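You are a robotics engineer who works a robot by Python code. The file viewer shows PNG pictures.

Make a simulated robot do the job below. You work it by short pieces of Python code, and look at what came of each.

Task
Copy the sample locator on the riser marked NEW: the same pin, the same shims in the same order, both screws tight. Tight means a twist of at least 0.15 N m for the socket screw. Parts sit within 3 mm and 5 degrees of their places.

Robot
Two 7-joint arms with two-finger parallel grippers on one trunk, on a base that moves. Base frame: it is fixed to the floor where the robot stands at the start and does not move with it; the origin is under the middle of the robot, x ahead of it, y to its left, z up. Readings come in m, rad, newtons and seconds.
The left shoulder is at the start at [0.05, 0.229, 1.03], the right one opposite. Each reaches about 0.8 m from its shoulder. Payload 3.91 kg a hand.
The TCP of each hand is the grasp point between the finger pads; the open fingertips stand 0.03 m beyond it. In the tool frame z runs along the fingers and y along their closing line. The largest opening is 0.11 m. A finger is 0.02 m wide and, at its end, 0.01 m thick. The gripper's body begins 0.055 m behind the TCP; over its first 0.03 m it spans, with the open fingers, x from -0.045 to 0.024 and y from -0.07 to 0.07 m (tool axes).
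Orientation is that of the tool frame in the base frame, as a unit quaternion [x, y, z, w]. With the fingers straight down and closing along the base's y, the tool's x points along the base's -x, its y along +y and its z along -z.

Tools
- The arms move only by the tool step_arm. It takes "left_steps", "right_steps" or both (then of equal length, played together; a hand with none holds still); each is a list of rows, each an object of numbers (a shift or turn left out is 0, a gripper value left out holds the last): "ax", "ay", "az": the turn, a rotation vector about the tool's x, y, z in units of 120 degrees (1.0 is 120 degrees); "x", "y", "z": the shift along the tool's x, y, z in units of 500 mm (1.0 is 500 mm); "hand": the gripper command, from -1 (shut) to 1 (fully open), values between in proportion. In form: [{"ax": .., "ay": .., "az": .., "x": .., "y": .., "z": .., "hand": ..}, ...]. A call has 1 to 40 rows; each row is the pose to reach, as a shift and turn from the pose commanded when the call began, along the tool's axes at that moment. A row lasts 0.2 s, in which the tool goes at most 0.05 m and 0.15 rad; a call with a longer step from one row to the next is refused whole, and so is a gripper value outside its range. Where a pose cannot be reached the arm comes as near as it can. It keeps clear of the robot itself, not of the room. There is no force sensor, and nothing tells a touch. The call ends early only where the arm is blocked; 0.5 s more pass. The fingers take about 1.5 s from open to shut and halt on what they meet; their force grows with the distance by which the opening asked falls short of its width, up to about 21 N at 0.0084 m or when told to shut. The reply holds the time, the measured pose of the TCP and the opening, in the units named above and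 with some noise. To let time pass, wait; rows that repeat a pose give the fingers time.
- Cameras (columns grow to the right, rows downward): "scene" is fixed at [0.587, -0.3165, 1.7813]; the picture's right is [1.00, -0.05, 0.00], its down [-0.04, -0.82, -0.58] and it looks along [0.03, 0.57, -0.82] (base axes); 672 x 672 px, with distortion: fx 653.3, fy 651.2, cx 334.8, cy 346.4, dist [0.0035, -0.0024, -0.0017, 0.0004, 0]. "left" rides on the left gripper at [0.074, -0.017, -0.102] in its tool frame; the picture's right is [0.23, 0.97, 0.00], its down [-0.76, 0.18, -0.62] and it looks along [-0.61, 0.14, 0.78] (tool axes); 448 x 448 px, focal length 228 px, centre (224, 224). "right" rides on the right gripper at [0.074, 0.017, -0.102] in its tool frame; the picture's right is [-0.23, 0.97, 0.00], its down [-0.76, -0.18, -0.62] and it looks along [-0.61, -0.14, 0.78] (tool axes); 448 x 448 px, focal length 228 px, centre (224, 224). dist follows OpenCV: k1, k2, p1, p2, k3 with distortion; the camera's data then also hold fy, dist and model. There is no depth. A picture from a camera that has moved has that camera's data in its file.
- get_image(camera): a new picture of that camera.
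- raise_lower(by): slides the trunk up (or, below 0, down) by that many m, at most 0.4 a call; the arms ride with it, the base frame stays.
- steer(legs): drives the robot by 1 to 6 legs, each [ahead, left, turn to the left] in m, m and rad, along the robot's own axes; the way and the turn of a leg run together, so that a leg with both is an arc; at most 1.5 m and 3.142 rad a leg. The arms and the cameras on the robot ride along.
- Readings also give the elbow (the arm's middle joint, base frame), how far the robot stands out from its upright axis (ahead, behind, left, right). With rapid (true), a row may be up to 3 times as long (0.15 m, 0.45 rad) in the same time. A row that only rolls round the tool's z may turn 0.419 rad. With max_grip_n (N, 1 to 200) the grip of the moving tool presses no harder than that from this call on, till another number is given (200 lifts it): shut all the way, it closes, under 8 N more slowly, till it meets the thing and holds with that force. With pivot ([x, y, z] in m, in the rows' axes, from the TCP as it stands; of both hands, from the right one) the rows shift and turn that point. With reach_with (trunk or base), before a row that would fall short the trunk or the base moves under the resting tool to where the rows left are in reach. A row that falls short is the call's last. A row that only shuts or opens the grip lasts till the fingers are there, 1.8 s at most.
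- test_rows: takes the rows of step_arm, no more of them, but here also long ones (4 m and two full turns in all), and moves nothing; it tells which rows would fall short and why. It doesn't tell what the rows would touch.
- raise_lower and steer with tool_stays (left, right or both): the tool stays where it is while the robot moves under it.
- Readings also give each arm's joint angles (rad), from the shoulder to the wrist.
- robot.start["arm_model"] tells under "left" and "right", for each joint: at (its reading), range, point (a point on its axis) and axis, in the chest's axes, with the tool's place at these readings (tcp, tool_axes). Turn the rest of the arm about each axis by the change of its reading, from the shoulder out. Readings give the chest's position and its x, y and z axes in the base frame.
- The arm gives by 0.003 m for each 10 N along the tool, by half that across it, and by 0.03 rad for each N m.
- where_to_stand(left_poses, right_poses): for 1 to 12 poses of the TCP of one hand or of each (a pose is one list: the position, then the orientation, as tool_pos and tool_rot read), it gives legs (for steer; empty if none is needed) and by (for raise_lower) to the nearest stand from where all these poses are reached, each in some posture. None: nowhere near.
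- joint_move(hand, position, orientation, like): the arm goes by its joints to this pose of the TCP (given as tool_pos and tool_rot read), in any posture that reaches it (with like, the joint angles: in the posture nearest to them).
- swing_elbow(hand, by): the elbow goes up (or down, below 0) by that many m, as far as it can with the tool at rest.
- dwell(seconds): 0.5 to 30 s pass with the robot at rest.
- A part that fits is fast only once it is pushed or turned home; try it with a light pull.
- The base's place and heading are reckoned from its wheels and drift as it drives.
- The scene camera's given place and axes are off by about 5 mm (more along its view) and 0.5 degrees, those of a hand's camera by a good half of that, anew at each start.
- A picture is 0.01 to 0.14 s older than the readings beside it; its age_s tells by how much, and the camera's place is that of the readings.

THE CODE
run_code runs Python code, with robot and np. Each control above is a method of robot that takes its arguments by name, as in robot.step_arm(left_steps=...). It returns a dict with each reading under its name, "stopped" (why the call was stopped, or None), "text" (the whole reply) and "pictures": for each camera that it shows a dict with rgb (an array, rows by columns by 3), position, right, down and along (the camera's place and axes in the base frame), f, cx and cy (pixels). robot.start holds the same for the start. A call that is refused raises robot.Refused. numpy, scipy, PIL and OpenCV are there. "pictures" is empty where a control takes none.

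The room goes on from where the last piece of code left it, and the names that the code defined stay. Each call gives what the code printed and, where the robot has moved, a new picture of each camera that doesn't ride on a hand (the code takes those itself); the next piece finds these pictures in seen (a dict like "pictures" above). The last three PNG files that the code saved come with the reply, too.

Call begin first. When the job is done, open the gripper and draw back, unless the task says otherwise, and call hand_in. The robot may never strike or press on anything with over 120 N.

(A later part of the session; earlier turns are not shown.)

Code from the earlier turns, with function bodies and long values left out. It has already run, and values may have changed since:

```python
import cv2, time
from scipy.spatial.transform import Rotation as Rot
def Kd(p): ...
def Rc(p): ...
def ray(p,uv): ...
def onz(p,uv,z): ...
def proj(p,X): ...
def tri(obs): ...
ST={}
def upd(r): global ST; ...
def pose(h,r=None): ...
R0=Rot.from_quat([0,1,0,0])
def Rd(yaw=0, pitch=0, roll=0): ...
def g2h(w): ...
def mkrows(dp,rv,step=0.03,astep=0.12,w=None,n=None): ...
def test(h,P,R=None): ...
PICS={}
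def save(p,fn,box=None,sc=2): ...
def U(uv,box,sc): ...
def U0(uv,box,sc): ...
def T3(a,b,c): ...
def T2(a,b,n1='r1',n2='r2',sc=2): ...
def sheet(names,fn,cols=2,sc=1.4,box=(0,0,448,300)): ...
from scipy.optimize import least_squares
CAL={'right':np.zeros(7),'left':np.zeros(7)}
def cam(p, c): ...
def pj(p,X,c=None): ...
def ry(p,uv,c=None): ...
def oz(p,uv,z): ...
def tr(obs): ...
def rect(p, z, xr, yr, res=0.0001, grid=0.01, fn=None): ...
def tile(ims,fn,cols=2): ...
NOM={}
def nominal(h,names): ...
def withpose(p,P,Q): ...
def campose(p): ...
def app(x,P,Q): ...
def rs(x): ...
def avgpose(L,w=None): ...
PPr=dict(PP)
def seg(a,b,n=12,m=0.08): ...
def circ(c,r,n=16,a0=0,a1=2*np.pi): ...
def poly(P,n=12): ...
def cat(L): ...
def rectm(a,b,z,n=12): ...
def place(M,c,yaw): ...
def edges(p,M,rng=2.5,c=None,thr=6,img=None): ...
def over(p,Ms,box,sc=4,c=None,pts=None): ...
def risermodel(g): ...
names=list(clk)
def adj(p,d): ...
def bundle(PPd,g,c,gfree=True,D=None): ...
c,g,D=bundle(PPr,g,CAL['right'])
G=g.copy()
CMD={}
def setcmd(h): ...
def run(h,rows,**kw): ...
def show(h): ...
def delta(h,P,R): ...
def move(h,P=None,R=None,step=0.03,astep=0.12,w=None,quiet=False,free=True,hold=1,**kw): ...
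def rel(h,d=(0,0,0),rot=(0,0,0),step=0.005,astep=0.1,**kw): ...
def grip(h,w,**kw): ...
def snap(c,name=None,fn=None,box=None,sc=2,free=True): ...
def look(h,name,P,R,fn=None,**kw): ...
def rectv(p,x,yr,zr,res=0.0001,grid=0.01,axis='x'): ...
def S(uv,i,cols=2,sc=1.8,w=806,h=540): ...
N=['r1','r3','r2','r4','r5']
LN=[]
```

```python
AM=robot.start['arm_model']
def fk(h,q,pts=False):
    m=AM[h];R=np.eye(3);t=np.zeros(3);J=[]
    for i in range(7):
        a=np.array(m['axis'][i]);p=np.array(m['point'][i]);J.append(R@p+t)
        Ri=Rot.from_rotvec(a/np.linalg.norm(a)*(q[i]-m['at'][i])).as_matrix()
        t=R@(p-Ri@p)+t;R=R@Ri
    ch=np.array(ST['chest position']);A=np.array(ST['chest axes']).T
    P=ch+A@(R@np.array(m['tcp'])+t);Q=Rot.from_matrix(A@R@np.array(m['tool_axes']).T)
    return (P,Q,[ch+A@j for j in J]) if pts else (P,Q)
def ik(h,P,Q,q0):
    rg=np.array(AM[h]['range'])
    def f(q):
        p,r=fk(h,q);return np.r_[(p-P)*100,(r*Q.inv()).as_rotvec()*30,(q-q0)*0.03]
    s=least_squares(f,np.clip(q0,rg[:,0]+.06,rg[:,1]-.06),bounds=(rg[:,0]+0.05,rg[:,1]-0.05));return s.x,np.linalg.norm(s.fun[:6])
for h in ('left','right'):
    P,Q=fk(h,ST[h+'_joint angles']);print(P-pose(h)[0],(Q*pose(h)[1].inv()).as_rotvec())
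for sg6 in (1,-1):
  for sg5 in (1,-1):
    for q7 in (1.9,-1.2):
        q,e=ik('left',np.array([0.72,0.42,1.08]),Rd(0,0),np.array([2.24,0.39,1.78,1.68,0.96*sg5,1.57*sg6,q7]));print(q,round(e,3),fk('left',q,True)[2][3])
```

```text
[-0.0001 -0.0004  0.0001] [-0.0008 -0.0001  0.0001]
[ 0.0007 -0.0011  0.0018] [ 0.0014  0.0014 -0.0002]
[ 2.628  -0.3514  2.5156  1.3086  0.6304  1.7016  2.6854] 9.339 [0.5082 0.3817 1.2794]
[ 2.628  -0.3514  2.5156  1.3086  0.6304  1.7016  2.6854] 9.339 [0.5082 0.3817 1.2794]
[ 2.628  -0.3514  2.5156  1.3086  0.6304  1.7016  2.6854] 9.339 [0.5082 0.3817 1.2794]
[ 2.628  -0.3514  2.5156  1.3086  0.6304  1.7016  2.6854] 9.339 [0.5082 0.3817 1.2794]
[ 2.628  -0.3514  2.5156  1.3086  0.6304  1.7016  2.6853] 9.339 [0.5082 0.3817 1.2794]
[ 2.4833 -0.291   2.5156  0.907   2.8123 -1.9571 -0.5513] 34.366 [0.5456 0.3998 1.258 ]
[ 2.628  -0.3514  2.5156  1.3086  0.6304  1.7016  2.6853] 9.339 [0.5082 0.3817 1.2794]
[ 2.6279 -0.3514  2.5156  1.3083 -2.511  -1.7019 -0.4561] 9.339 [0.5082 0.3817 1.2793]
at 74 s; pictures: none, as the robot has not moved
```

```python
rg=np.array(AM['left']['range']);rng_=np.random.default_rng(0)
sol=[]
for i in range(60):
    q0=rng_.uniform(rg[:,0],rg[:,1]);q,e=ik('left',np.array([0.72,0.35,1.02]),Rd(0,0),q0)
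    if e<0.1: sol.append((np.min(np.minimum(q-rg[:,0],rg[:,1]-q)),q))
for m,q in sorted(sol,key=lambda a:-a[0])[:25]: print(round(m,2),np.round(q,2),fk('left',q,True)[2][3])
```

```text
0.42 [ 2.46  0.42 -2.15  1.71  2.35 -1.39  0.97] [0.5396 0.5873 1.2491]
0.39 [ 2.18  0.52 -1.77  1.71 -1.04  1.62 -2.  ] [0.5794 0.6147 1.1862]
0.35 [ 2.13  0.53 -1.71  1.71 -1.07  1.65 -1.98] [0.5853 0.6166 1.1754]
0.32 [ 2.09  0.53 -1.66  1.71  2.04 -1.68  1.18] [0.5895 0.6175 1.1673]
0.32 [ 2.09  0.53 -1.66  1.71  2.04 -1.69  1.18] [0.59   0.6176 1.1663]
0.25 [ 2.    0.53 -1.54  1.71  1.97 -1.76  1.21] [0.6003 0.6182 1.1455]
0.23 [ 2.59  0.32 -2.33  1.71 -0.63  1.29 -2.29] [0.5174 0.5618 1.277 ]
0.22 [ 1.96  0.53 -1.5   1.71  1.95 -1.79  1.23] [0.6038 0.6178 1.1379]
0.14 [ 1.87  0.52 -1.37  1.71  1.89 -1.87  1.26] [0.6135 0.615  1.1159]
0.12 [ 1.84  0.52 -1.34  1.71 -1.27  1.89 -1.88] [0.616  0.6137 1.1099]
0.05 [ 1.77  0.5  -1.25  1.71 -1.32  1.96 -1.86] [0.6229 0.6091 1.0924]
0.05 [ 1.77  0.5  -1.25  1.71  1.82 -1.96  1.28] [0.6229 0.6091 1.0925]
0.05 [ 1.77  0.5  -1.25  1.71 -1.32  1.96 -1.86] [0.6229 0.6091 1.0924]
0.05 [ 1.77  0.5  -1.25  1.71  1.82 -1.96  1.28] [0.6229 0.6091 1.0925]
0.05 [ 1.77  0.5  -1.25  1.71 -1.32  1.96 -1.86] [0.6229 0.6091 1.0924]
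0.05 [ 1.77  0.5  -1.25  1.71  1.82 -1.96  1.28] [0.6229 0.6091 1.0925]
0.05 [ 1.77  0.5  -1.25  1.71  1.82 -1.96  1.28] [0.6229 0.6091 1.0925]
0.05 [ 1.77  0.5  -1.25  1.71  1.82 -1.96  1.28] [0.6229 0.6091 1.0925]
0.05 [ 1.77  0.5  -1.25  1.71  1.82 -1.96  1.28] [0.6229 0.6091 1.0925]
at 74 s; pictures: none, as the robot has not moved
```

```python
move('left',[0.70,0.55,1.15],Rd(0,0))
q,e=ik('left',np.array([0.72,0.52,1.12]),Rd(0,0),np.array([2.35,0.6,-2.0,1.6,2.25,-1.6,0.9]));print(q,e)
def jmove(h,P,R,like=None):
    kw={} if like is None else dict(like=[float(x) for x in like])
    r=upd(robot.joint_move(hand=h,position=[float(x) for x in P],orientation=[float(x) for x in R.as_quat()],**kw))
    CMD[h]=(np.array(P,float),R);show(h);print([l for l in r['text'].split('\n') if not any(l.startswith(k) for k in ('clock','left_','right_','stands'))])
jmove('left',[0.72,0.52,1.12],Rd(0,0),q)
```

```text
left [0.6979 0.5528 1.15  ] ypr [0.11 0.   0.  ] w 0.11 | err mm [-2.1  2.8  0. ] deg [ 0.  -0.   0.1] j [-0.46  2.33  0.98  1.5   2.25 -1.92  0.58]
[ 2.5118  0.7991 -2.0091  1.5368  2.1887 -1.8687  0.6847] 1.5323633729031294e-05
Traceback (most recent call last):
  File "code23", line 8, in <module>
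    jmove('left',[0.72,0.52,1.12],Rd(0,0),q)
    ~~~~~^^^^^^^^^^^^^^^^^^^^^^^^^^^^^^^^^^^
  File "code23", line 6, in jmove
    r=upd(robot.joint_move(hand=h,position=[float(x) for x in P],orientation=[float(x) for x in R.as_quat()],**kw))
          ~~~~~~~~~~~~~~~~^^^^^^^^^^^^^^^^^^^^^^^^^^^^^^^^^^^^^^^^^^^^^^^^^^^^^^^^^^^^^^^^^^^^^^^^^^^^^^^^^^^^^^^^
Refused: it found no way there; nothing moved
at 75 s; pictures: scene
```

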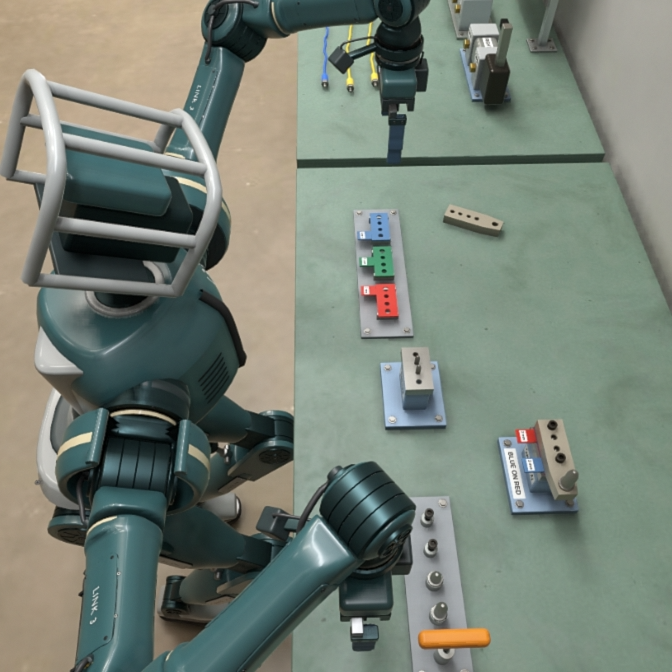

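```python
q0=np.array(ST['left_joint angles'])
qa=np.array([-0.3,1.72,0.5,1.4,1.9,-1.3,0.3])
for P,R in [([0.70,0.76,1.10],Rd(0,45)),([0.72,0.72,1.10],Rd(0,45))]:
  P=np.array(P)
  for j1,j2,j3 in [(-0.3,1.8,0.7),(2.4,1.3,-2.0)]:
    q,e=ik('left',P,R,np.array([j1,j2,j3,1.5,1.9,-1.3,0.3]));print(q,e,fk('left',q,True)[2][3])
    if j1<0: qa=q
    else: qb=q
  print(np.array([fk('left',qa+(qb-qa)*t)[0] for t in np.linspace(0,1,7)]))
  print(test('left',P,R))
```

```text
[-0.1538  1.4849  0.9516  1.7991  1.5257 -1.5923  0.1561] 4.4394439691633616e-05 [0.3578 0.787  1.0188]
[ 2.5545  1.6415 -1.788   1.7992  1.5548 -1.5547  0.1573] 3.0609177911554234e-05 [0.3503 0.7873 1.0263]
[[0.7    0.76   1.1   ]
 [0.7096 0.7458 1.1069]
 [0.7122 0.74   1.1144]
 [0.7091 0.7427 1.119 ]
 [0.7034 0.7505 1.1181]
 [0.6991 0.7582 1.1111]
 [0.7    0.76   1.1   ]]
every row is in reach
[-0.1458  1.5699  0.855   1.8639  1.5501 -1.4975  0.291 ] 4.2359738691045106e-05 [0.3631 0.7867 1.0436]
[ 2.5543  1.5716 -1.845   1.864   1.5505 -1.4974  0.291 ] 3.2480552127734965e-05 [0.3631 0.7867 1.0436]
[[0.72   0.72   1.1   ]
 [0.7201 0.7198 1.1001]
 [0.7201 0.7198 1.1001]
 [0.7201 0.7198 1.1002]
 [0.72   0.7199 1.1001]
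 [0.72   0.72   1.1001]
 [0.72   0.72   1.1   ]]
every row is in reach
at 75 s; pictures: scene
```

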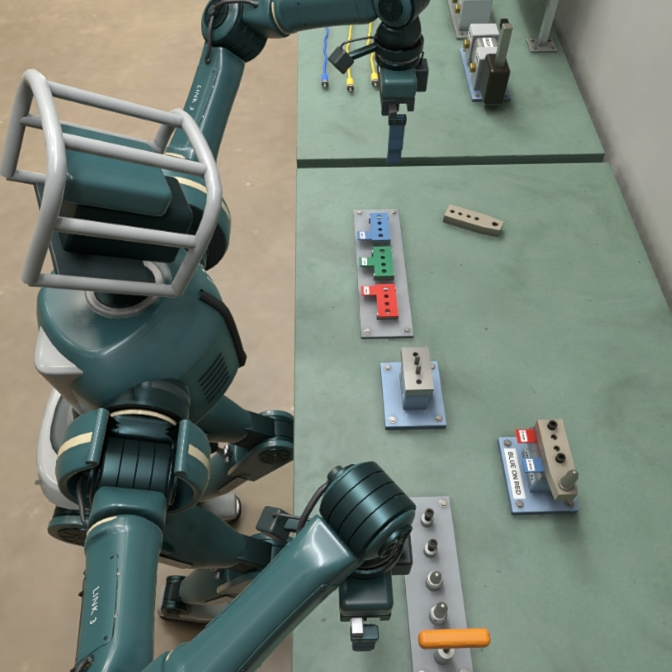

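```python
move('left',[0.72,0.72,1.10],Rd(0,45))
jmove('left',[0.72,0.72,1.10],Rd(0,45),qb)
print(test('left',[0.72,0.45,1.06],Rd(0,0)))
```

```text
left [0.7197 0.7212 1.0988] ypr [ -0.18 -45.18  -0.18] w 0.11 | err mm [-0.3  1.2 -1.2] deg [-0.1 -0.2 -0.3] j [-0.2   1.57  0.91  1.87  1.55 -1.49  0.29]
left [0.7182 0.7192 1.099 ] ypr [ -0.09 -45.03  -0.09] w 0.11 | err mm [-1.8 -0.8 -1. ] deg [-0.1 -0.  -0.1] j [-0.2   1.57  0.91  1.86  1.55 -1.49  0.29]
['trunk travel left (down, up): [-0.25, 0.253]', 'robot x, y, heading: [0.2977, 0.2469, 0.006]', 'chest position: [0.2995, 0.2476, 1.0308]', 'chest axes: [[1.0, 0.0028, 0.0], [-0.0028, 1.0, 0.0], [0.0, 0.0, 1.0]]']
every row is in reach
at 83 s; pictures: scene
```

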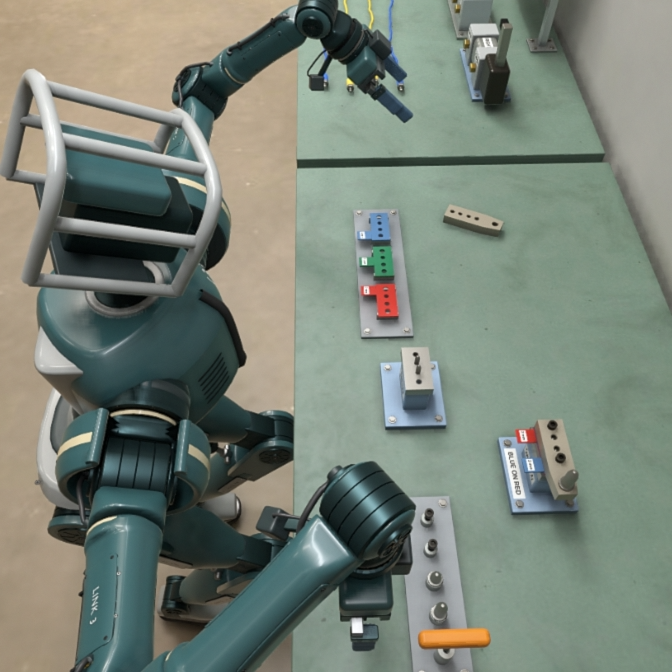

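```python
q0=np.array(ST['left_joint angles'])
P,R=np.array([0.76,0.60,1.08]),Rd(0,35)
q,e=ik('left',P,R,np.array([2.3,1.1,-1.8,1.8,1.7,-1.4,0.5]));print(q,e)
print(np.array([fk('left',q0+(q-q0)*t)[0] for t in np.linspace(0,1,7)]))
jmove('left',P,R,q)
```

```text
[ 2.3625  1.2495 -1.8028  1.909   1.6058 -1.4943  0.6493] 1.4553061631550813e-05
[[0.7206 0.7189 1.1003]
 [0.7241 0.7137 1.078 ]
 [0.7362 0.6904 1.0613]
 [0.7509 0.6553 1.0548]
 [0.7616 0.62   1.0578]
 [0.7649 0.598  1.0669]
 [0.76   0.6    1.08  ]]
left [0.7596 0.5998 1.0801] ypr [ -0.05 -35.02  -0.22] w 0.11 | err mm [-0.4 -0.2  0.1] deg [-0.2 -0.  -0.2] j [-0.89  1.89  1.47  1.9   1.58 -1.53  0.65]
['trunk travel left (down, up): [-0.25, 0.253]', 'robot x, y, heading: [0.2977, 0.2469, 0.006]', 'chest position: [0.2988, 0.249, 1.0286]', 'chest axes: [[1.0, 0.0029, 0.0], [-0.0029, 1.0, 0.0], [0.0, 0.0, 1.0]]']
at 88 s; pictures: scene
```

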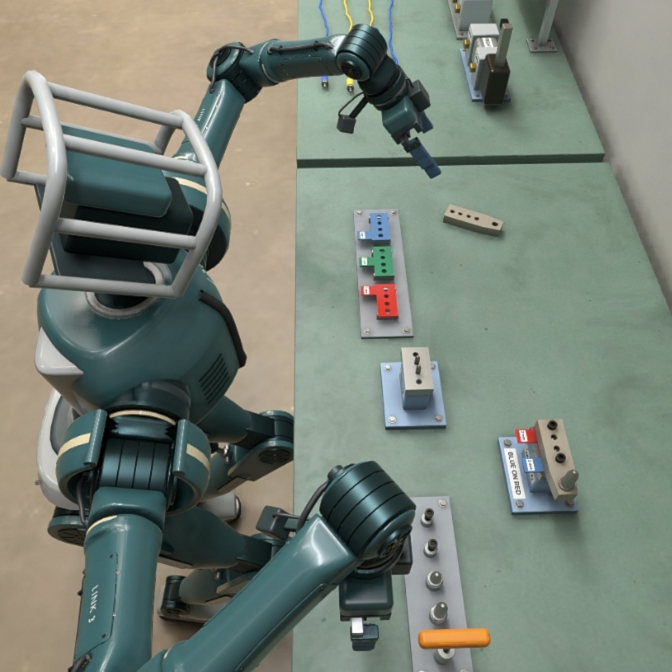

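```python
q0=np.array(ST['left_joint angles'])
P,R=np.array([0.76,0.25,1.10]),Rd(0,10)
q,e=ik('left',P,R,np.array([2.3,0.3,-1.9,1.6,2.2,-1.4,1.0]));print(q,e)
print(np.array([fk('left',q0+(q-q0)*t)[0] for t in np.linspace(0,1,7)]))
try: jmove('left',P,R,q)
except robot.Refused as e: print(e)
```

```text
[ 2.3802  0.1335 -1.8915  1.2856  2.2326 -1.5641  1.0426] 2.87925925981175e-05
[[0.7601 0.6    1.0799]
 [0.7191 0.7123 1.0467]
 [0.7298 0.7019 0.9774]
 [0.7859 0.571  0.9657]
 [0.7994 0.3948 1.019 ]
 [0.7647 0.2693 1.0602]
 [0.76   0.25   1.1   ]]
left [0.7586 0.2496 1.0996] ypr [ 0.13 -9.76 -0.13] w 0.11 | err mm [-1.4 -0.4 -0.4] deg [-0.1  0.2  0.1] j [ 2.37  0.14 -1.88  1.28  2.22 -1.57  1.05]
['trunk travel left (down, up): [-0.248, 0.255]', 'robot x, y, heading: [0.2977, 0.2469, 0.006]', 'chest position: [0.2988, 0.249, 1.0283]', 'chest axes: [[1.0, 0.0029, 0.0], [-0.0029, 1.0, 0.0], [0.0, 0.0, 1.0]]']
at 95 s; pictures: scene
```

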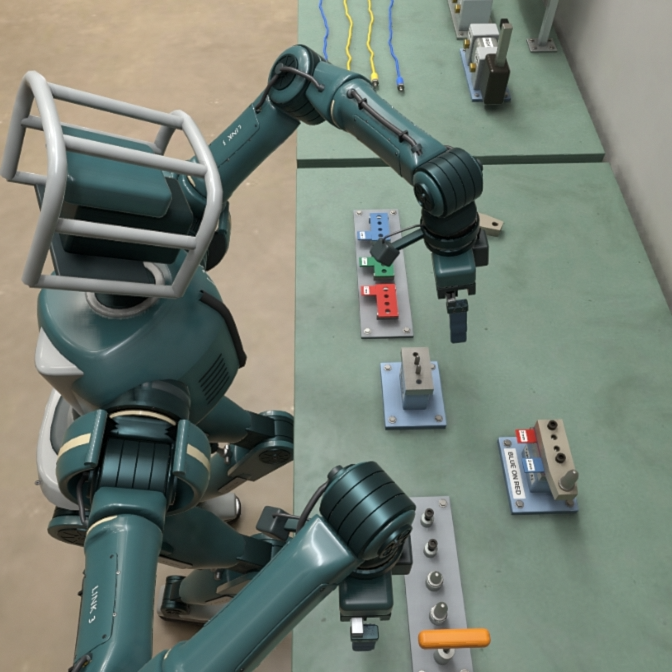

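```python
LN=[]
for i,(P,R) in enumerate([([0.72,0.27,0.99],Rd(0,0)),([0.69,0.27,0.975],Rd(0,22)),([0.78,0.28,1.0],Rd(0,0)),([0.72,0.28,1.0],Rd(0,0,-20)),([0.72,0.24,1.0],Rd(0,0,15)),([0.74,0.26,0.99],Rd(60,0)),([0.74,0.25,0.99],Rd(90,15)),([0.74,0.27,1.0],Rd(-45,0)),([0.72,0.26,0.99],Rd(-90,0)),([0.72,0.28,0.99],Rd(-90,20)),([0.73,0.26,0.99],Rd(-150,0)),([0.74,0.26,1.06],Rd(-60,0))]):
    t=test('left',P,R)
    if 'every row' not in t: print(i,t); continue
    look('left','l%d'%i,P,R);LN.append('l%d'%i)
nominal('left',LN)
PPl={n:withpose(PICS[n],*avgpose([campose(PICS[n]),pose('left',PICS[n]['st']),PICS[n]['cmd']])) for n in LN}
tile([over(PPl[n],[risermodel(G)],(100,0,340,240),1.8) for n in LN],'a.png',3)
```

```text
left [0.7197 0.2701 0.9905] ypr [0.11 0.11 0.  ] w 0.11 | err mm [-0.3  0.1  0.5] deg [0.  0.1 0.1] j [ 2.26  0.25 -1.96  1.61  2.24 -1.41  1.16]
left [0.6894 0.2702 0.9746] ypr [ -0.1  -22.15  -0.1 ] w 0.11 | err mm [-0.6  0.2 -0.4] deg [-0.1 -0.1 -0.1] j [ 2.46  0.26 -2.02  2.    1.92 -1.12  1.55]
left [0.7799 0.2803 1.0009] ypr [ 0.11  0.11 -0.11] w 0.11 | err mm [-0.1  0.3  0.9] deg [-0.1  0.1  0.1] j [ 2.2   0.2  -1.98  1.34  2.23 -1.49  0.98]
left [0.7219 0.281  1.0008] ypr [-0.02 -0.11 19.92] w 0.11 | err mm [1.9 1.  0.8] deg [-0.1 -0.1 -0. ] j [ 2.32  0.06 -2.04  1.47  2.23 -1.66  1.14]
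left [0.7189 0.2392 1.0007] ypr [  0.04  -0.34 -14.82] w 0.11 | err mm [-1.1 -0.8  0.7] deg [ 0.2 -0.3  0. ] j [ 2.21  0.33 -1.87  1.64  2.26 -1.23  1.17]
left [0.74   0.2597 0.9893] ypr [60.16 -0.04 -0.16] w 0.11 | err mm [ 0.  -0.3 -0.7] deg [-0.  -0.2  0.2] j [ 2.33  0.15 -2.09  1.5   2.37 -1.34  2.09]
left [0.7406 0.25   0.9896] ypr [ 89.99 -15.03   0.08] w 0.11 | err mm [ 0.6  0.  -0.4] deg [0.  0.1 0. ] j [ 2.35 -0.06 -2.16  1.35  2.38 -1.53  2.61]
left [0.7399 0.2692 0.9988] ypr [-45.18  -0.04  -0.11] w 0.11 | err mm [-0.1 -0.8 -1.2] deg [-0.1  0.  -0.2] j [ 2.09  0.27 -1.74  1.51  2.08 -1.58  0.4 ]
left [0.7172 0.2596 0.9893] ypr [-90.     0.16  -0.16] w 0.11 | err mm [-2.8 -0.4 -0.7] deg [ 0.2  0.2 -0. ] j [ 2.02  0.27 -1.65  1.59  2.   -1.61 -0.27]
left [0.7203 0.2791 0.9902] ypr [-89.81 -20.12  -0.12] w 0.11 | err mm [ 0.3 -0.9  0.2] deg [-0.1  0.1  0.1] j [ 1.92  0.54 -1.56  1.76  2.02 -1.37 -0.33]
left [0.7298 0.2605 0.9898] ypr [-150.09    0.03   -0.11] w 0.11 | err mm [-0.2  0.5 -0.2] deg [ 0.1  0.  -0.1] j [ 1.92  0.27 -1.54  1.54  1.91 -1.7  -1.32]
left [0.7413 0.2603 1.0604] ypr [-59.9    0.1   -0.06] w 0.11 | err mm [1.3 0.3 0.4] deg [0.1 0.1 0.1] j [ 2.16  0.21 -1.68  1.36  2.13 -1.71  0.11]
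[0.0009 0.0012 0.0007]
[0.0017 0.0014 0.0012]
[ 0.0742 -0.0175 -0.1028] [[ 0.2269  0.9739  0.0003]
 [-0.7614  0.1775 -0.6235]
 [-0.6073  0.1412  0.7818]]
at 122 s; pictures: scene, a.png
```

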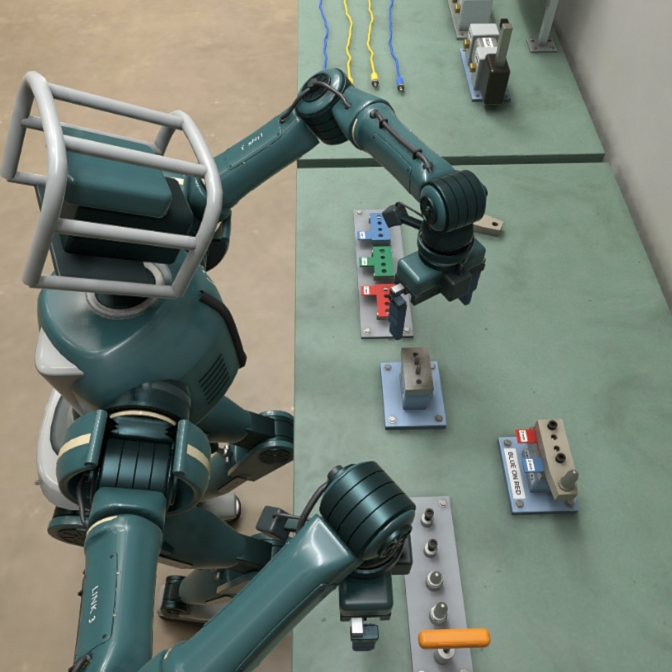

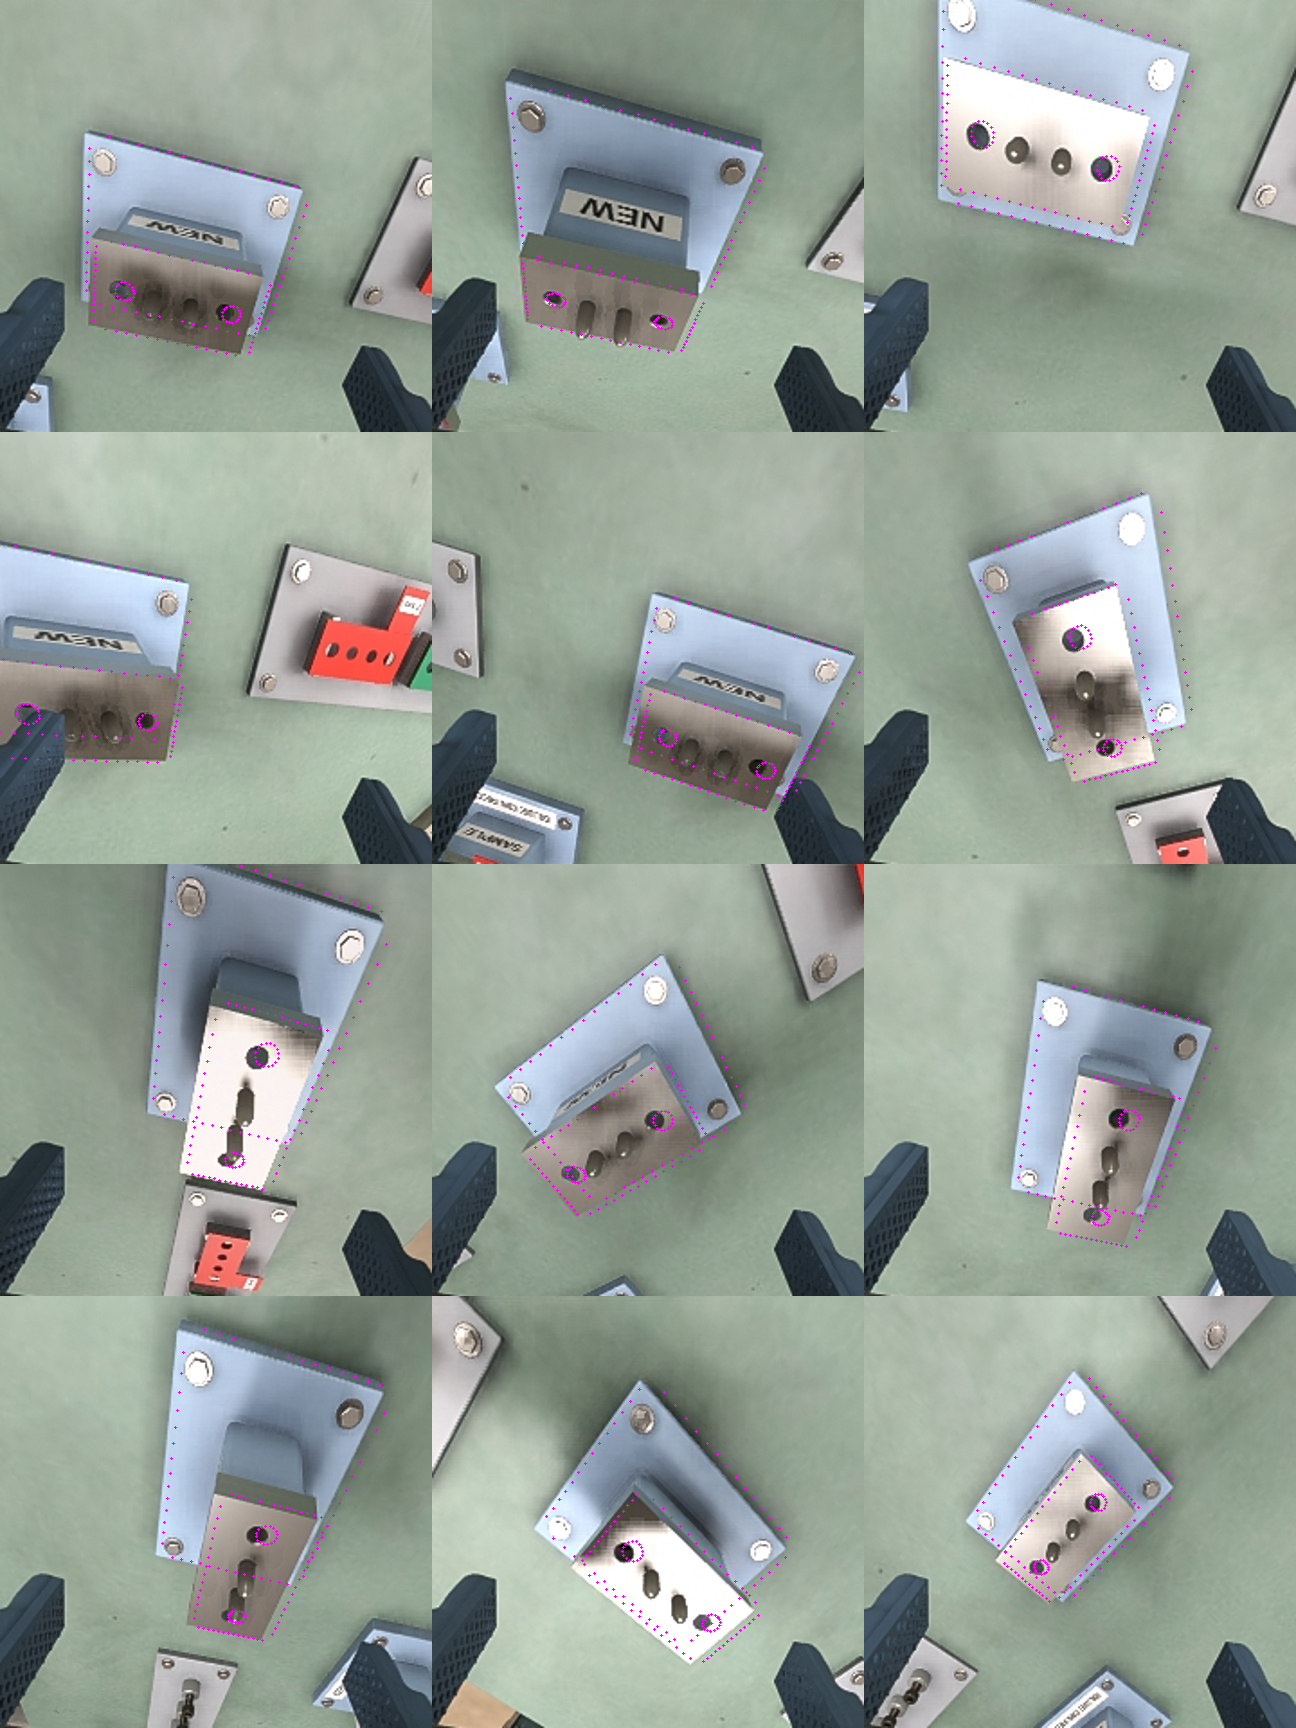

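```python
c0=np.array([0,0.007,0,0.001,0,0,0.])
c,g,D=bundle(PPl,G.copy(),c0,gfree=False)
c,g,D=bundle(PPl,g,c,gfree=False,D=D)
print(c,g);print(np.round(D*1000,1))
CAL['left']=c.copy();GL=g.copy()
tile([over(adj(PPl[n],D[i]),[risermodel(g)],(100,0,340,240),1.8) for i,n in enumerate(LN)][:9],'a.png',3)
move('left',[0.72,0.45,1.0],Rd(0,0))
look('left','h1',[0.72,0.45,0.95],Rd(0,0))
look('left','h2',[0.67,0.46,0.92],Rd(0,30))
look('left','h3',[0.72,0.60,0.95],Rd(0,0))
look('left','h4',[0.67,0.60,0.92],Rd(0,30))
sheet(['h1','h2','h3','h4'],'b.png',2,1.9)
```

```text
sd [0.0006 0.0016 0.0017 0.0003 0.0005 0.0005 0.0001 0.0001 0.0006 0.0023]
sd [0.0006 0.0016 0.0017 0.0003 0.0005 0.0005 0.0001 0.0001 0.0006 0.0023]
[-0.003   0.0071  0.0032  0.0019  0.0011 -0.0047  0.    ] [0.7322 0.2517 0.9105 0.004  0.0439 0.0797 0.0259 0.0045 0.0767 0.0988 0.1248]
[[ 0.   0.4  0.1  0.3 -0.4  0.1]
 [ 0.3 -0.4  0.4 -0.7 -0.8  0.1]
 [ 0.1 -0.3  0.  -0.3 -0.2 -0. ]
 [ 0.1 -0.4 -0.4 -0.5 -0.6 -0. ]
 [ 0.4  0.4  0.2  0.6 -0.7 -0.2]
 [-0.2 -0.3  0.2 -1.5  0.4  0. ]
 [-0.4  0.2  0.  -1.2  0.7  0.1]
 [-0.2  0.5  0.2  0.1  0.3 -0.2]
 [ 0.4 -0.2  0.1 -0.1 -0.7  0. ]
 [-0.  -0.1  0.1 -0.  -0.1  0. ]
 [ 0.3  0.1 -0.4 -0.8 -0.4 -0.3]
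 [-0.9  0.  -0.5 -0.5  0.6  0.4]]
left [0.7187 0.4506 1.0003] ypr [0.11 0.23 0.  ] w 0.11 | err mm [-1.3  0.6  0.3] deg [-0.   0.2  0.1] j [ 2.27  0.78 -1.94  1.82  2.07 -1.6   0.95]
left [0.7211 0.4503 0.9502] ypr [-0.11 -0.23  0.11] w 0.11 | err mm [1.1 0.3 0.2] deg [ 0.1 -0.2 -0.1] j [ 2.2   0.8  -2.    1.9   1.98 -1.49  0.98]
left [0.6709 0.4598 0.9201] ypr [  0.1  -30.02  -0.38] w 0.11 | err mm [ 0.9 -0.2  0.1] deg [-0.3 -0.  -0.1] j [ 2.29  1.07 -2.09  2.48  1.35 -1.28  1.42]
left [0.7188 0.6006 0.9476] ypr [-0.11 -0.11 -0.23] w 0.11 | err mm [-1.2  0.6 -2.4] deg [-0.2 -0.1 -0.1] j [ 2.29  1.15 -2.11  1.82  1.87 -1.63  0.6 ]
left [0.6712 0.6008 0.9197] ypr [  0.   -29.91   0.  ] w 0.11 | err mm [ 1.2  0.8 -0.3] deg [-0.   0.1  0. ] j [ 2.33  1.64 -2.07  2.38  1.37 -1.4   0.75]
at 130 s; pictures: scene, a.png, b.png
```

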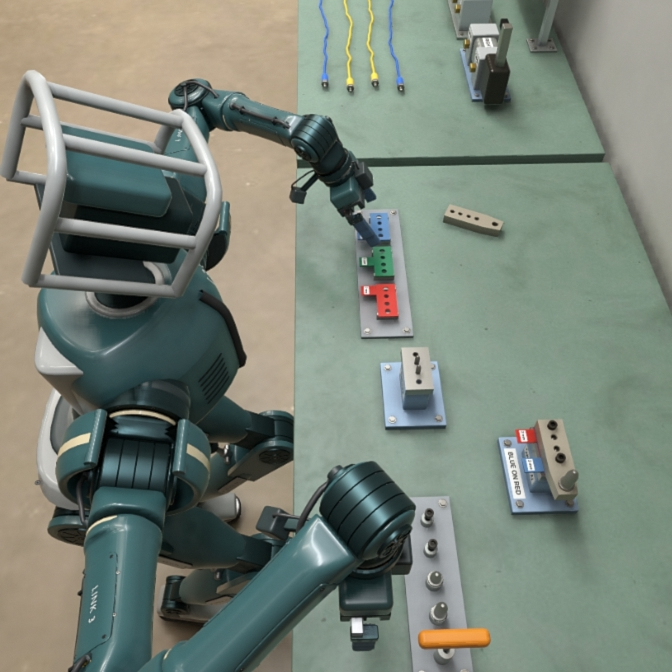

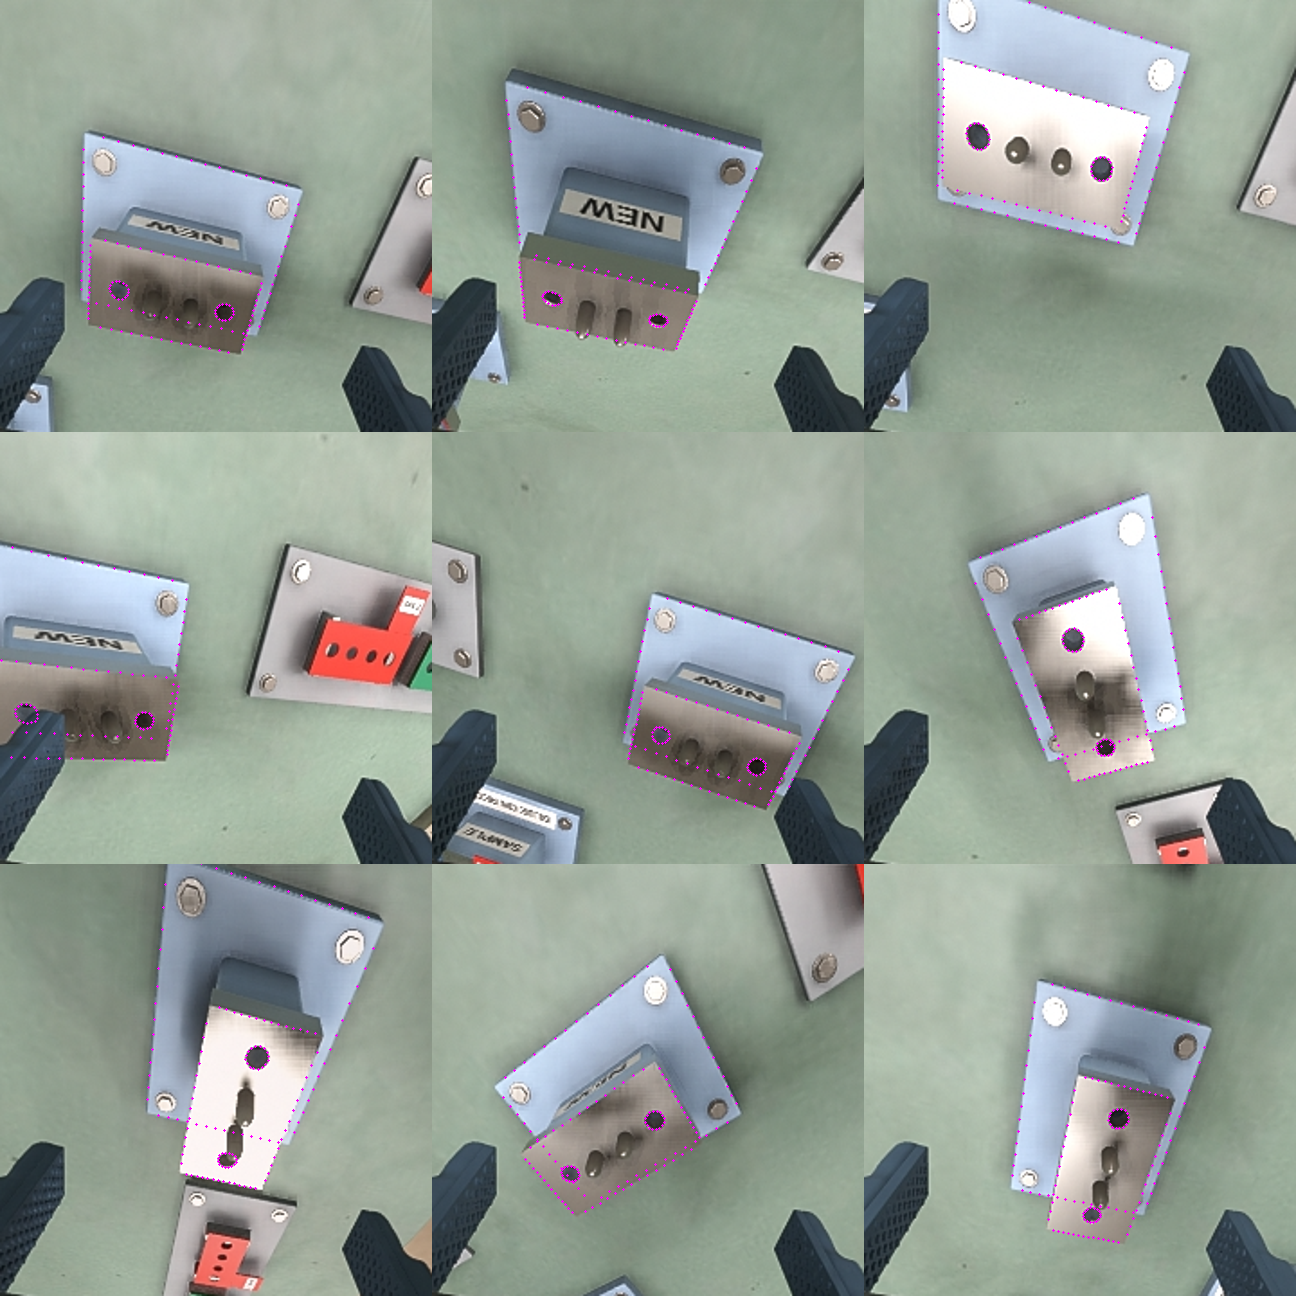

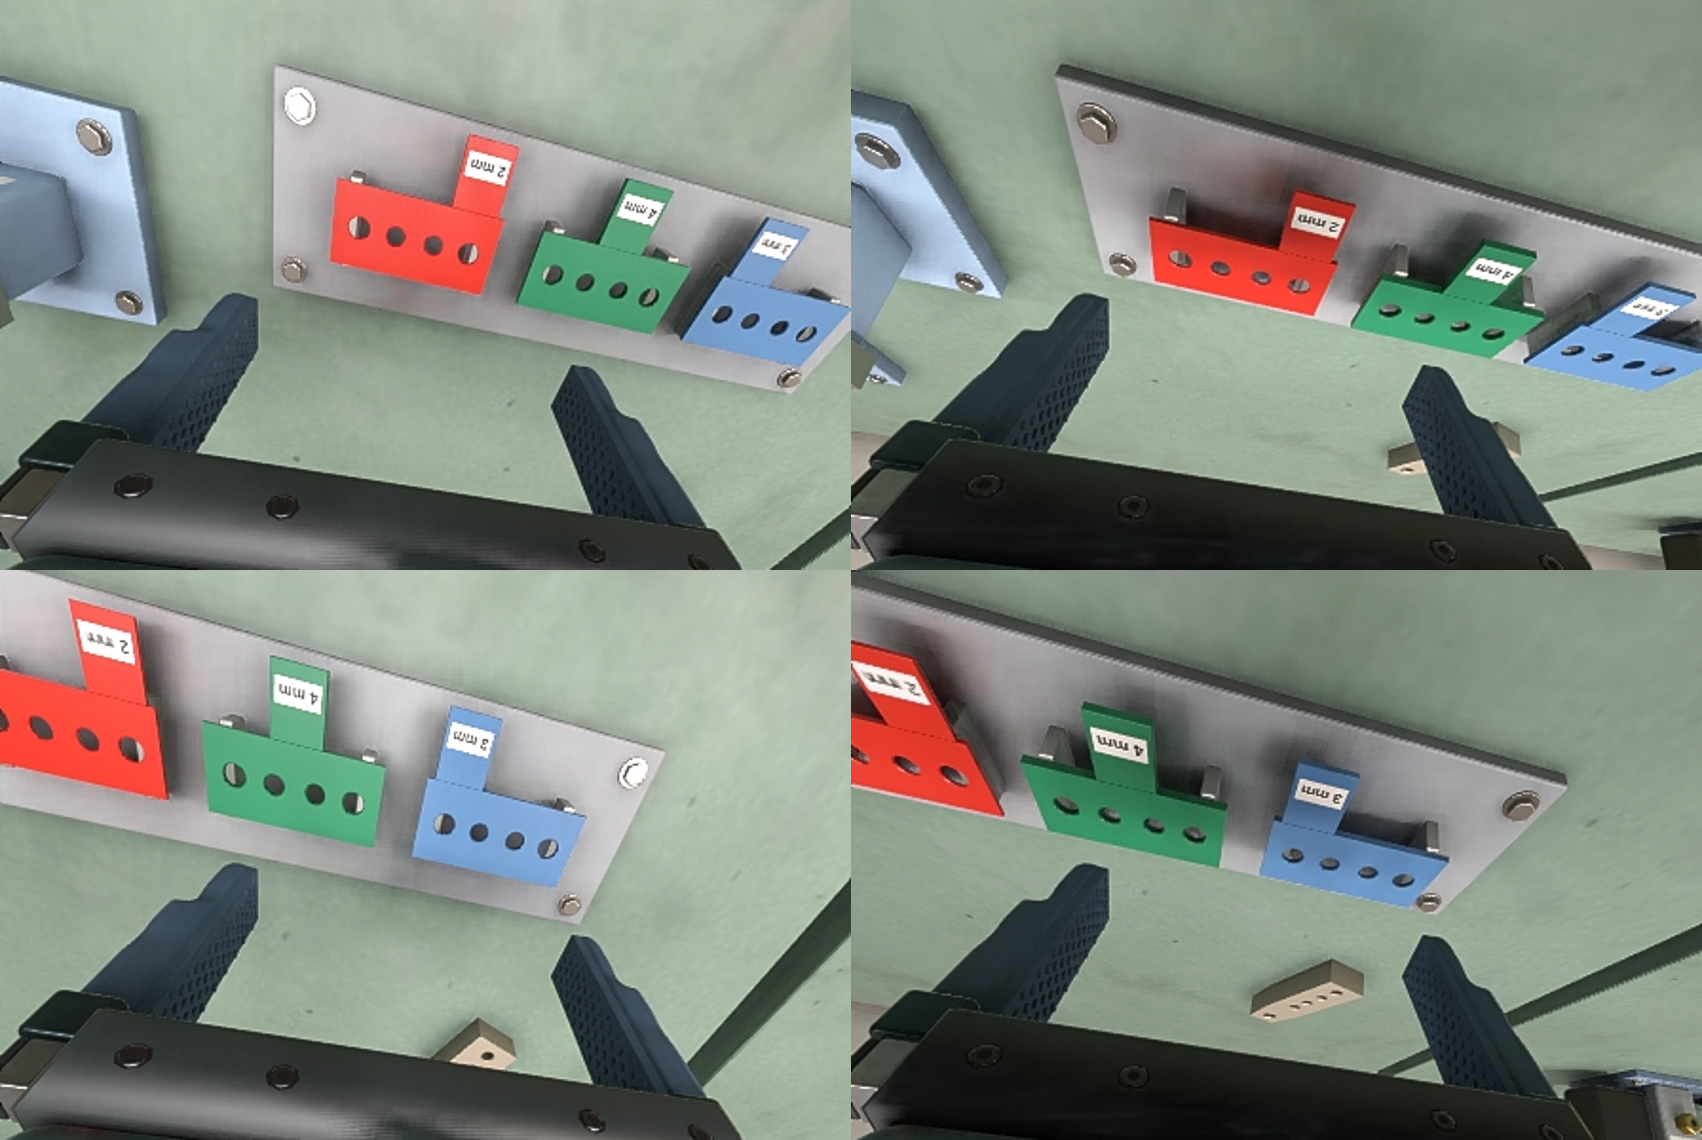

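```python
N=['h1','h2','h3','h4']
def S2(uv,i): return S(uv,i,2,1.9,851,570)
for nm,L in dict(r1=[(359,227),(1180,258)],r4=[(468,254),(1299,286),(132,748),(954,775)],b1=[(721,315),(1572,351),(444,823),(1293,855)],b4=[(806,333),(1662,370),(548,848),(1403,880)]).items():
    print(nm,tr([(PICS[N[i]],S2(uv,i)) for i,uv in enumerate(L) if uv]))
def toolpts(p,X):
    P,Q=campose(p);return P+Q.apply(X)
def fingers(w,zt=0.03):
    return np.concatenate([seg((-.01,s*w/2,zt),(.01,s*w/2,zt),8,0)[0] for s in (1,-1)]+[seg((e,s*w/2,zt),(e,s*w/2,0),8,0)[0] for s in (1,-1) for e in (-.01,.01)])
tile([over(PICS['h1'],[toolpts(PICS['h1'],fingers(0.11))],(60,130,380,280),4),over(PICS['r1'],[toolpts(PICS['r1'],fingers(0.11))],(60,130,380,280),4)],'a.png',1)
tile([rect(PICS['h1'],0.853,(0.655,0.745),(0.385,0.485),0.00014),rect(PICS['h3'],0.854,(0.655,0.745),(0.56,0.66),0.00014)],'b.png')
```

```text
r1 (array([0.7024, 0.4186, 0.8452]), [[0.3, 0.1], [-0.3, -0.1]])
r4 (array([0.7028, 0.471 , 0.8447]), [[0.4, 0.0], [-0.3, -0.4], [-0.2, 0.0], [0.2, 0.3]])
b1 (array([0.7025, 0.6091, 0.8459]), [[0.6, 0.0], [-0.3, -0.5], [0.2, 0.2], [-0.5, 0.1]])
b4 (array([0.7021, 0.6613, 0.8454]), [[0.2, 0.7], [0.1, -0.1], [0.0, -0.4], [-0.2, -0.4]])
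at 130 s; pictures: a.png, b.png
```

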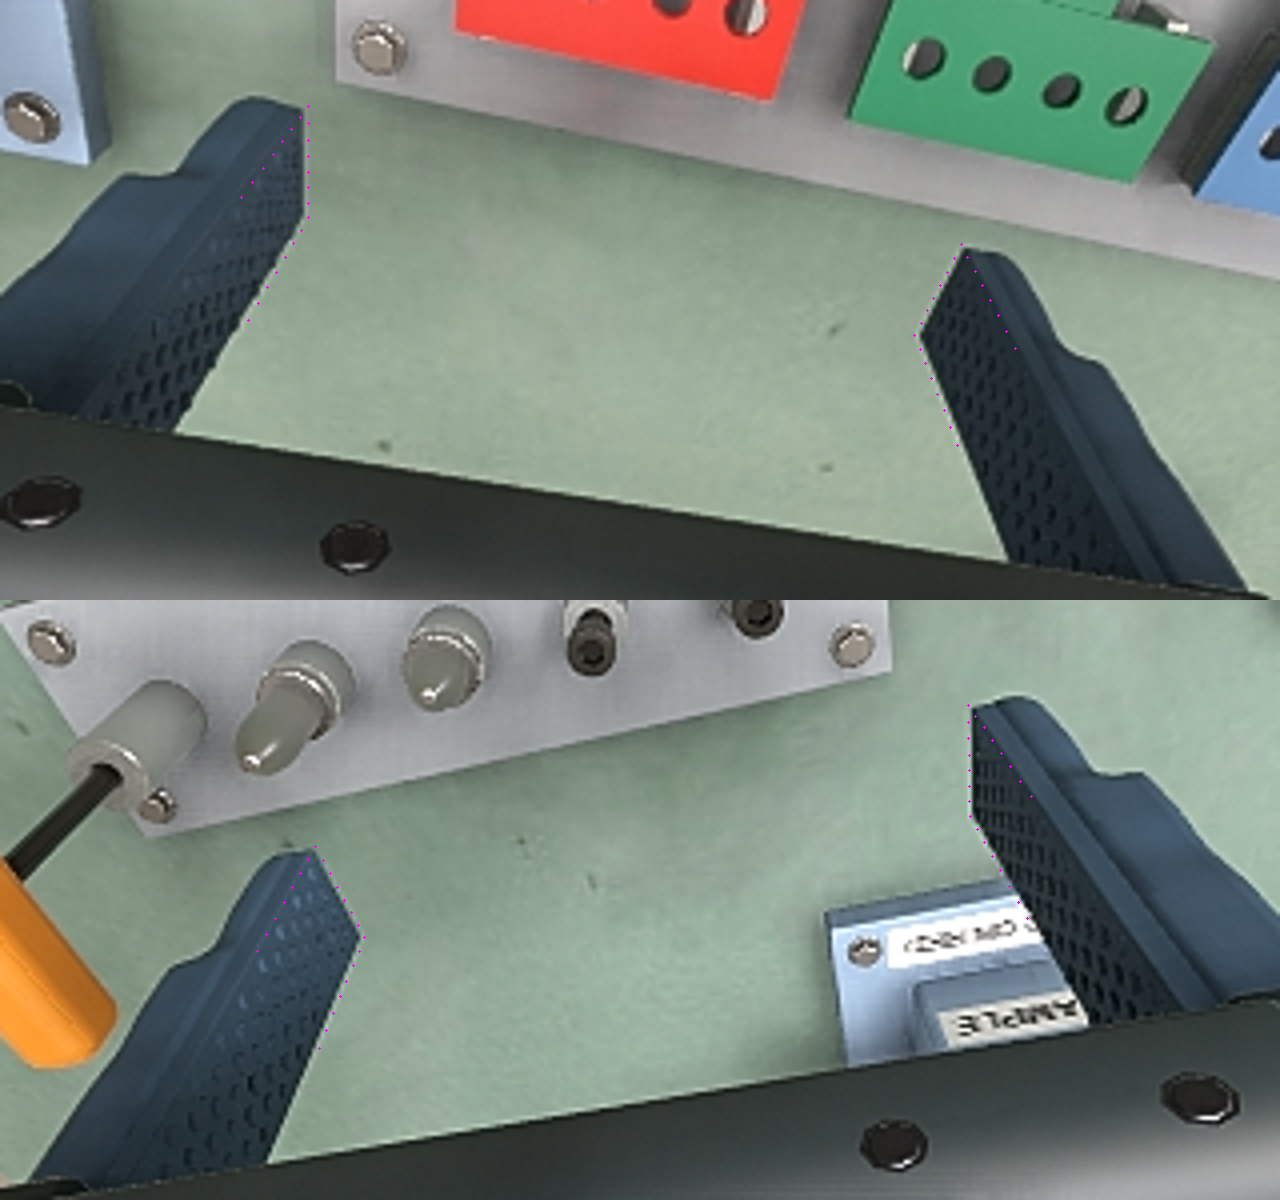

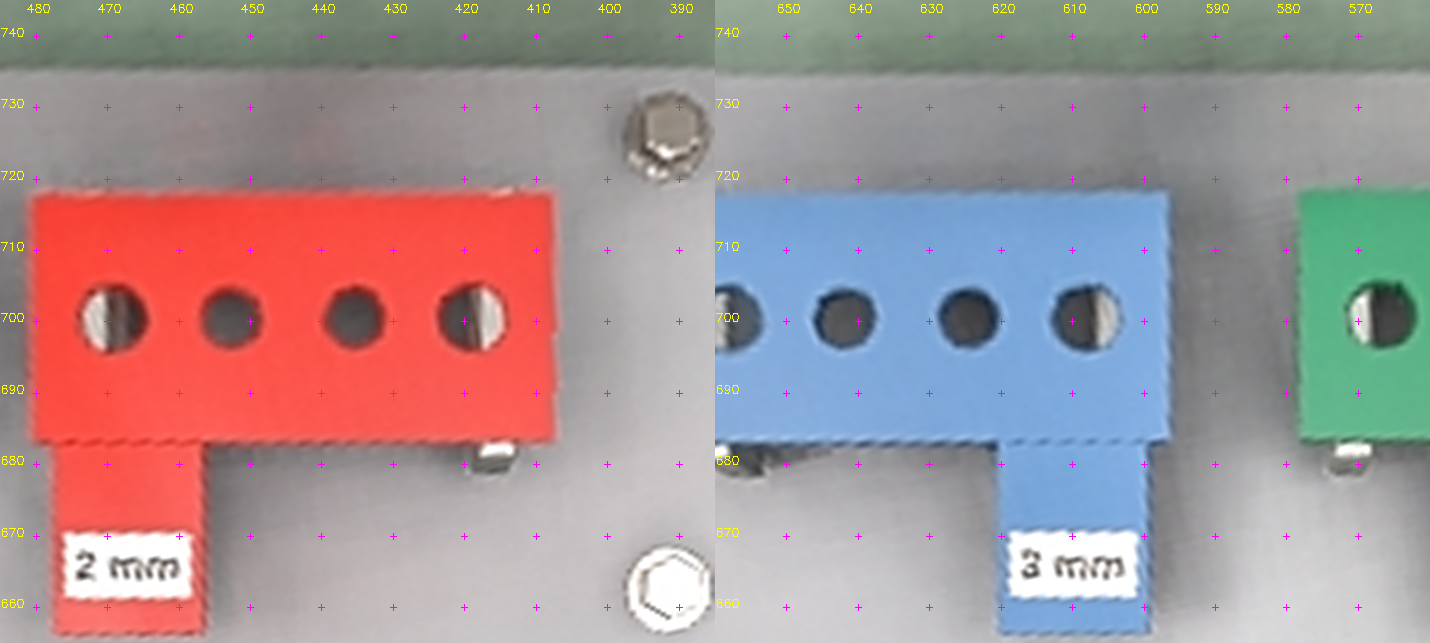

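```python
def shimmodel(tab,a=0.036,b=0.076,r1=0.0044,r2=0.005):
    t0,t1=(0.013,0.035) if tab>0 else (-0.035,-0.013)
    L=[seg((a/2,-b/2,0),(a/2,b/2,0),20),seg((a/2,b/2,0),(-a/2,b/2,0),10),seg((a/2,-b/2,0),(-a/2,-b/2,0),10),seg((-a/2,-b/2,0),(-a/2,b/2,0),20),
       seg((-a/2,t0,0),(-a/2-0.028,t0,0),6),seg((-a/2,t1,0),(-a/2-0.028,t1,0),6),seg((-a/2-0.028,t0,0),(-a/2-0.028,t1,0),6)]
    return cat(L+[circ((0,s*0.009,0),r1) for s in (1,-1)]+[circ((0,s*0.026,0),r2) for s in (1,-1)])
def fitobj(ps,M,c,R,free=(0,1,2,5),rngs=(3,2,1.5),sig=None,masks=None):
    # rigid fit of model M; free: indices of (x,y,z,rx,ry,rz)
    c=np.array(c,float);R=Rot.from_euler('z',R) if np.isscalar(R) else R;free=list(free);x=np.zeros(len(free))
    def pl(x):
        d=np.zeros(6);d[free]=x;return c+d[:3],Rot.from_rotvec(d[3:])*R
    for rng in rngs:
        E=[edges(p,place(M,*pl(x)),rng) for p in ps]
        def f(x):
            X=place(M,*pl(x))[0];o=[]
            for k,(p,(e,nn,w)) in enumerate(zip(ps,E)):
                if masks: w=w*masks(p,e)
                r=((pj(p,X)-e)*nn).sum(1)/(0.2*rng);o.append(w*np.sign(r)*np.sqrt(np.log1p(r*r)))
            if sig is not None: o.append(x/np.array(sig))
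            return np.concatenate(o)
        s=least_squares(f,x,x_scale=1e-3);x=s.x
    cc,RR=pl(x);return cc,RR
def pr_(n,c,R): print(n,c,'rot deg',np.round(R.as_euler('xyz',degrees=True),2))
move('left',[0.70,0.55,0.97],Rd(0,0))
look('left','h5',[0.7025,0.445,0.93],Rd(-90,0),w=0.06)
cr,Rr=fitobj([PICS[n] for n in('h1','h2','h5')],shimmodel(1),(0.7026,0.4448,0.845),0.0);pr_('red',cr,Rr)
cb,Rb=fitobj([PICS[n] for n in('h1','h3','h4')],shimmodel(-1),(0.7023,0.6352,0.8457),0.0);pr_('blue',cb,Rb)
for n in('h1','h2','h5'): pr_(n,*fitobj([PICS[n]],shimmodel(1),cr,Rr))
tile([over(PICS[n],[place(shimmodel(1),cr,Rr)],(130,30,330,230),4) for n in('h1','h5')],'a.png')
```

```text
left [0.699  0.548  0.9689] ypr [0.   0.   0.34] w 0.11 | err mm [-1.  -2.  -1.1] deg [ 0.3 -0.  -0. ] j [ 2.33  1.08 -2.07  1.92  1.95 -1.64  0.77]
left [0.7035 0.4455 0.9306] ypr [-89.92   0.    -0.16] w 0.0596 | err mm [1.  0.5 0.6] deg [0.  0.2 0.1] j [ 2.12  0.84 -1.93  1.98  1.92 -1.49 -0.51]
red [0.7021 0.4447 0.8461] rot deg [0.   0.   0.21]
blue [0.7027 0.6351 0.8458] rot deg [0.   0.   0.01]
h1 [0.7026 0.4444 0.8455] rot deg [0.   0.   0.33]
h2 [0.7029 0.445  0.8453] rot deg [0.   0.   0.37]
h5 [0.7019 0.4445 0.8457] rot deg [0.   0.   0.28]
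at 135 s; pictures: scene, a.png
```

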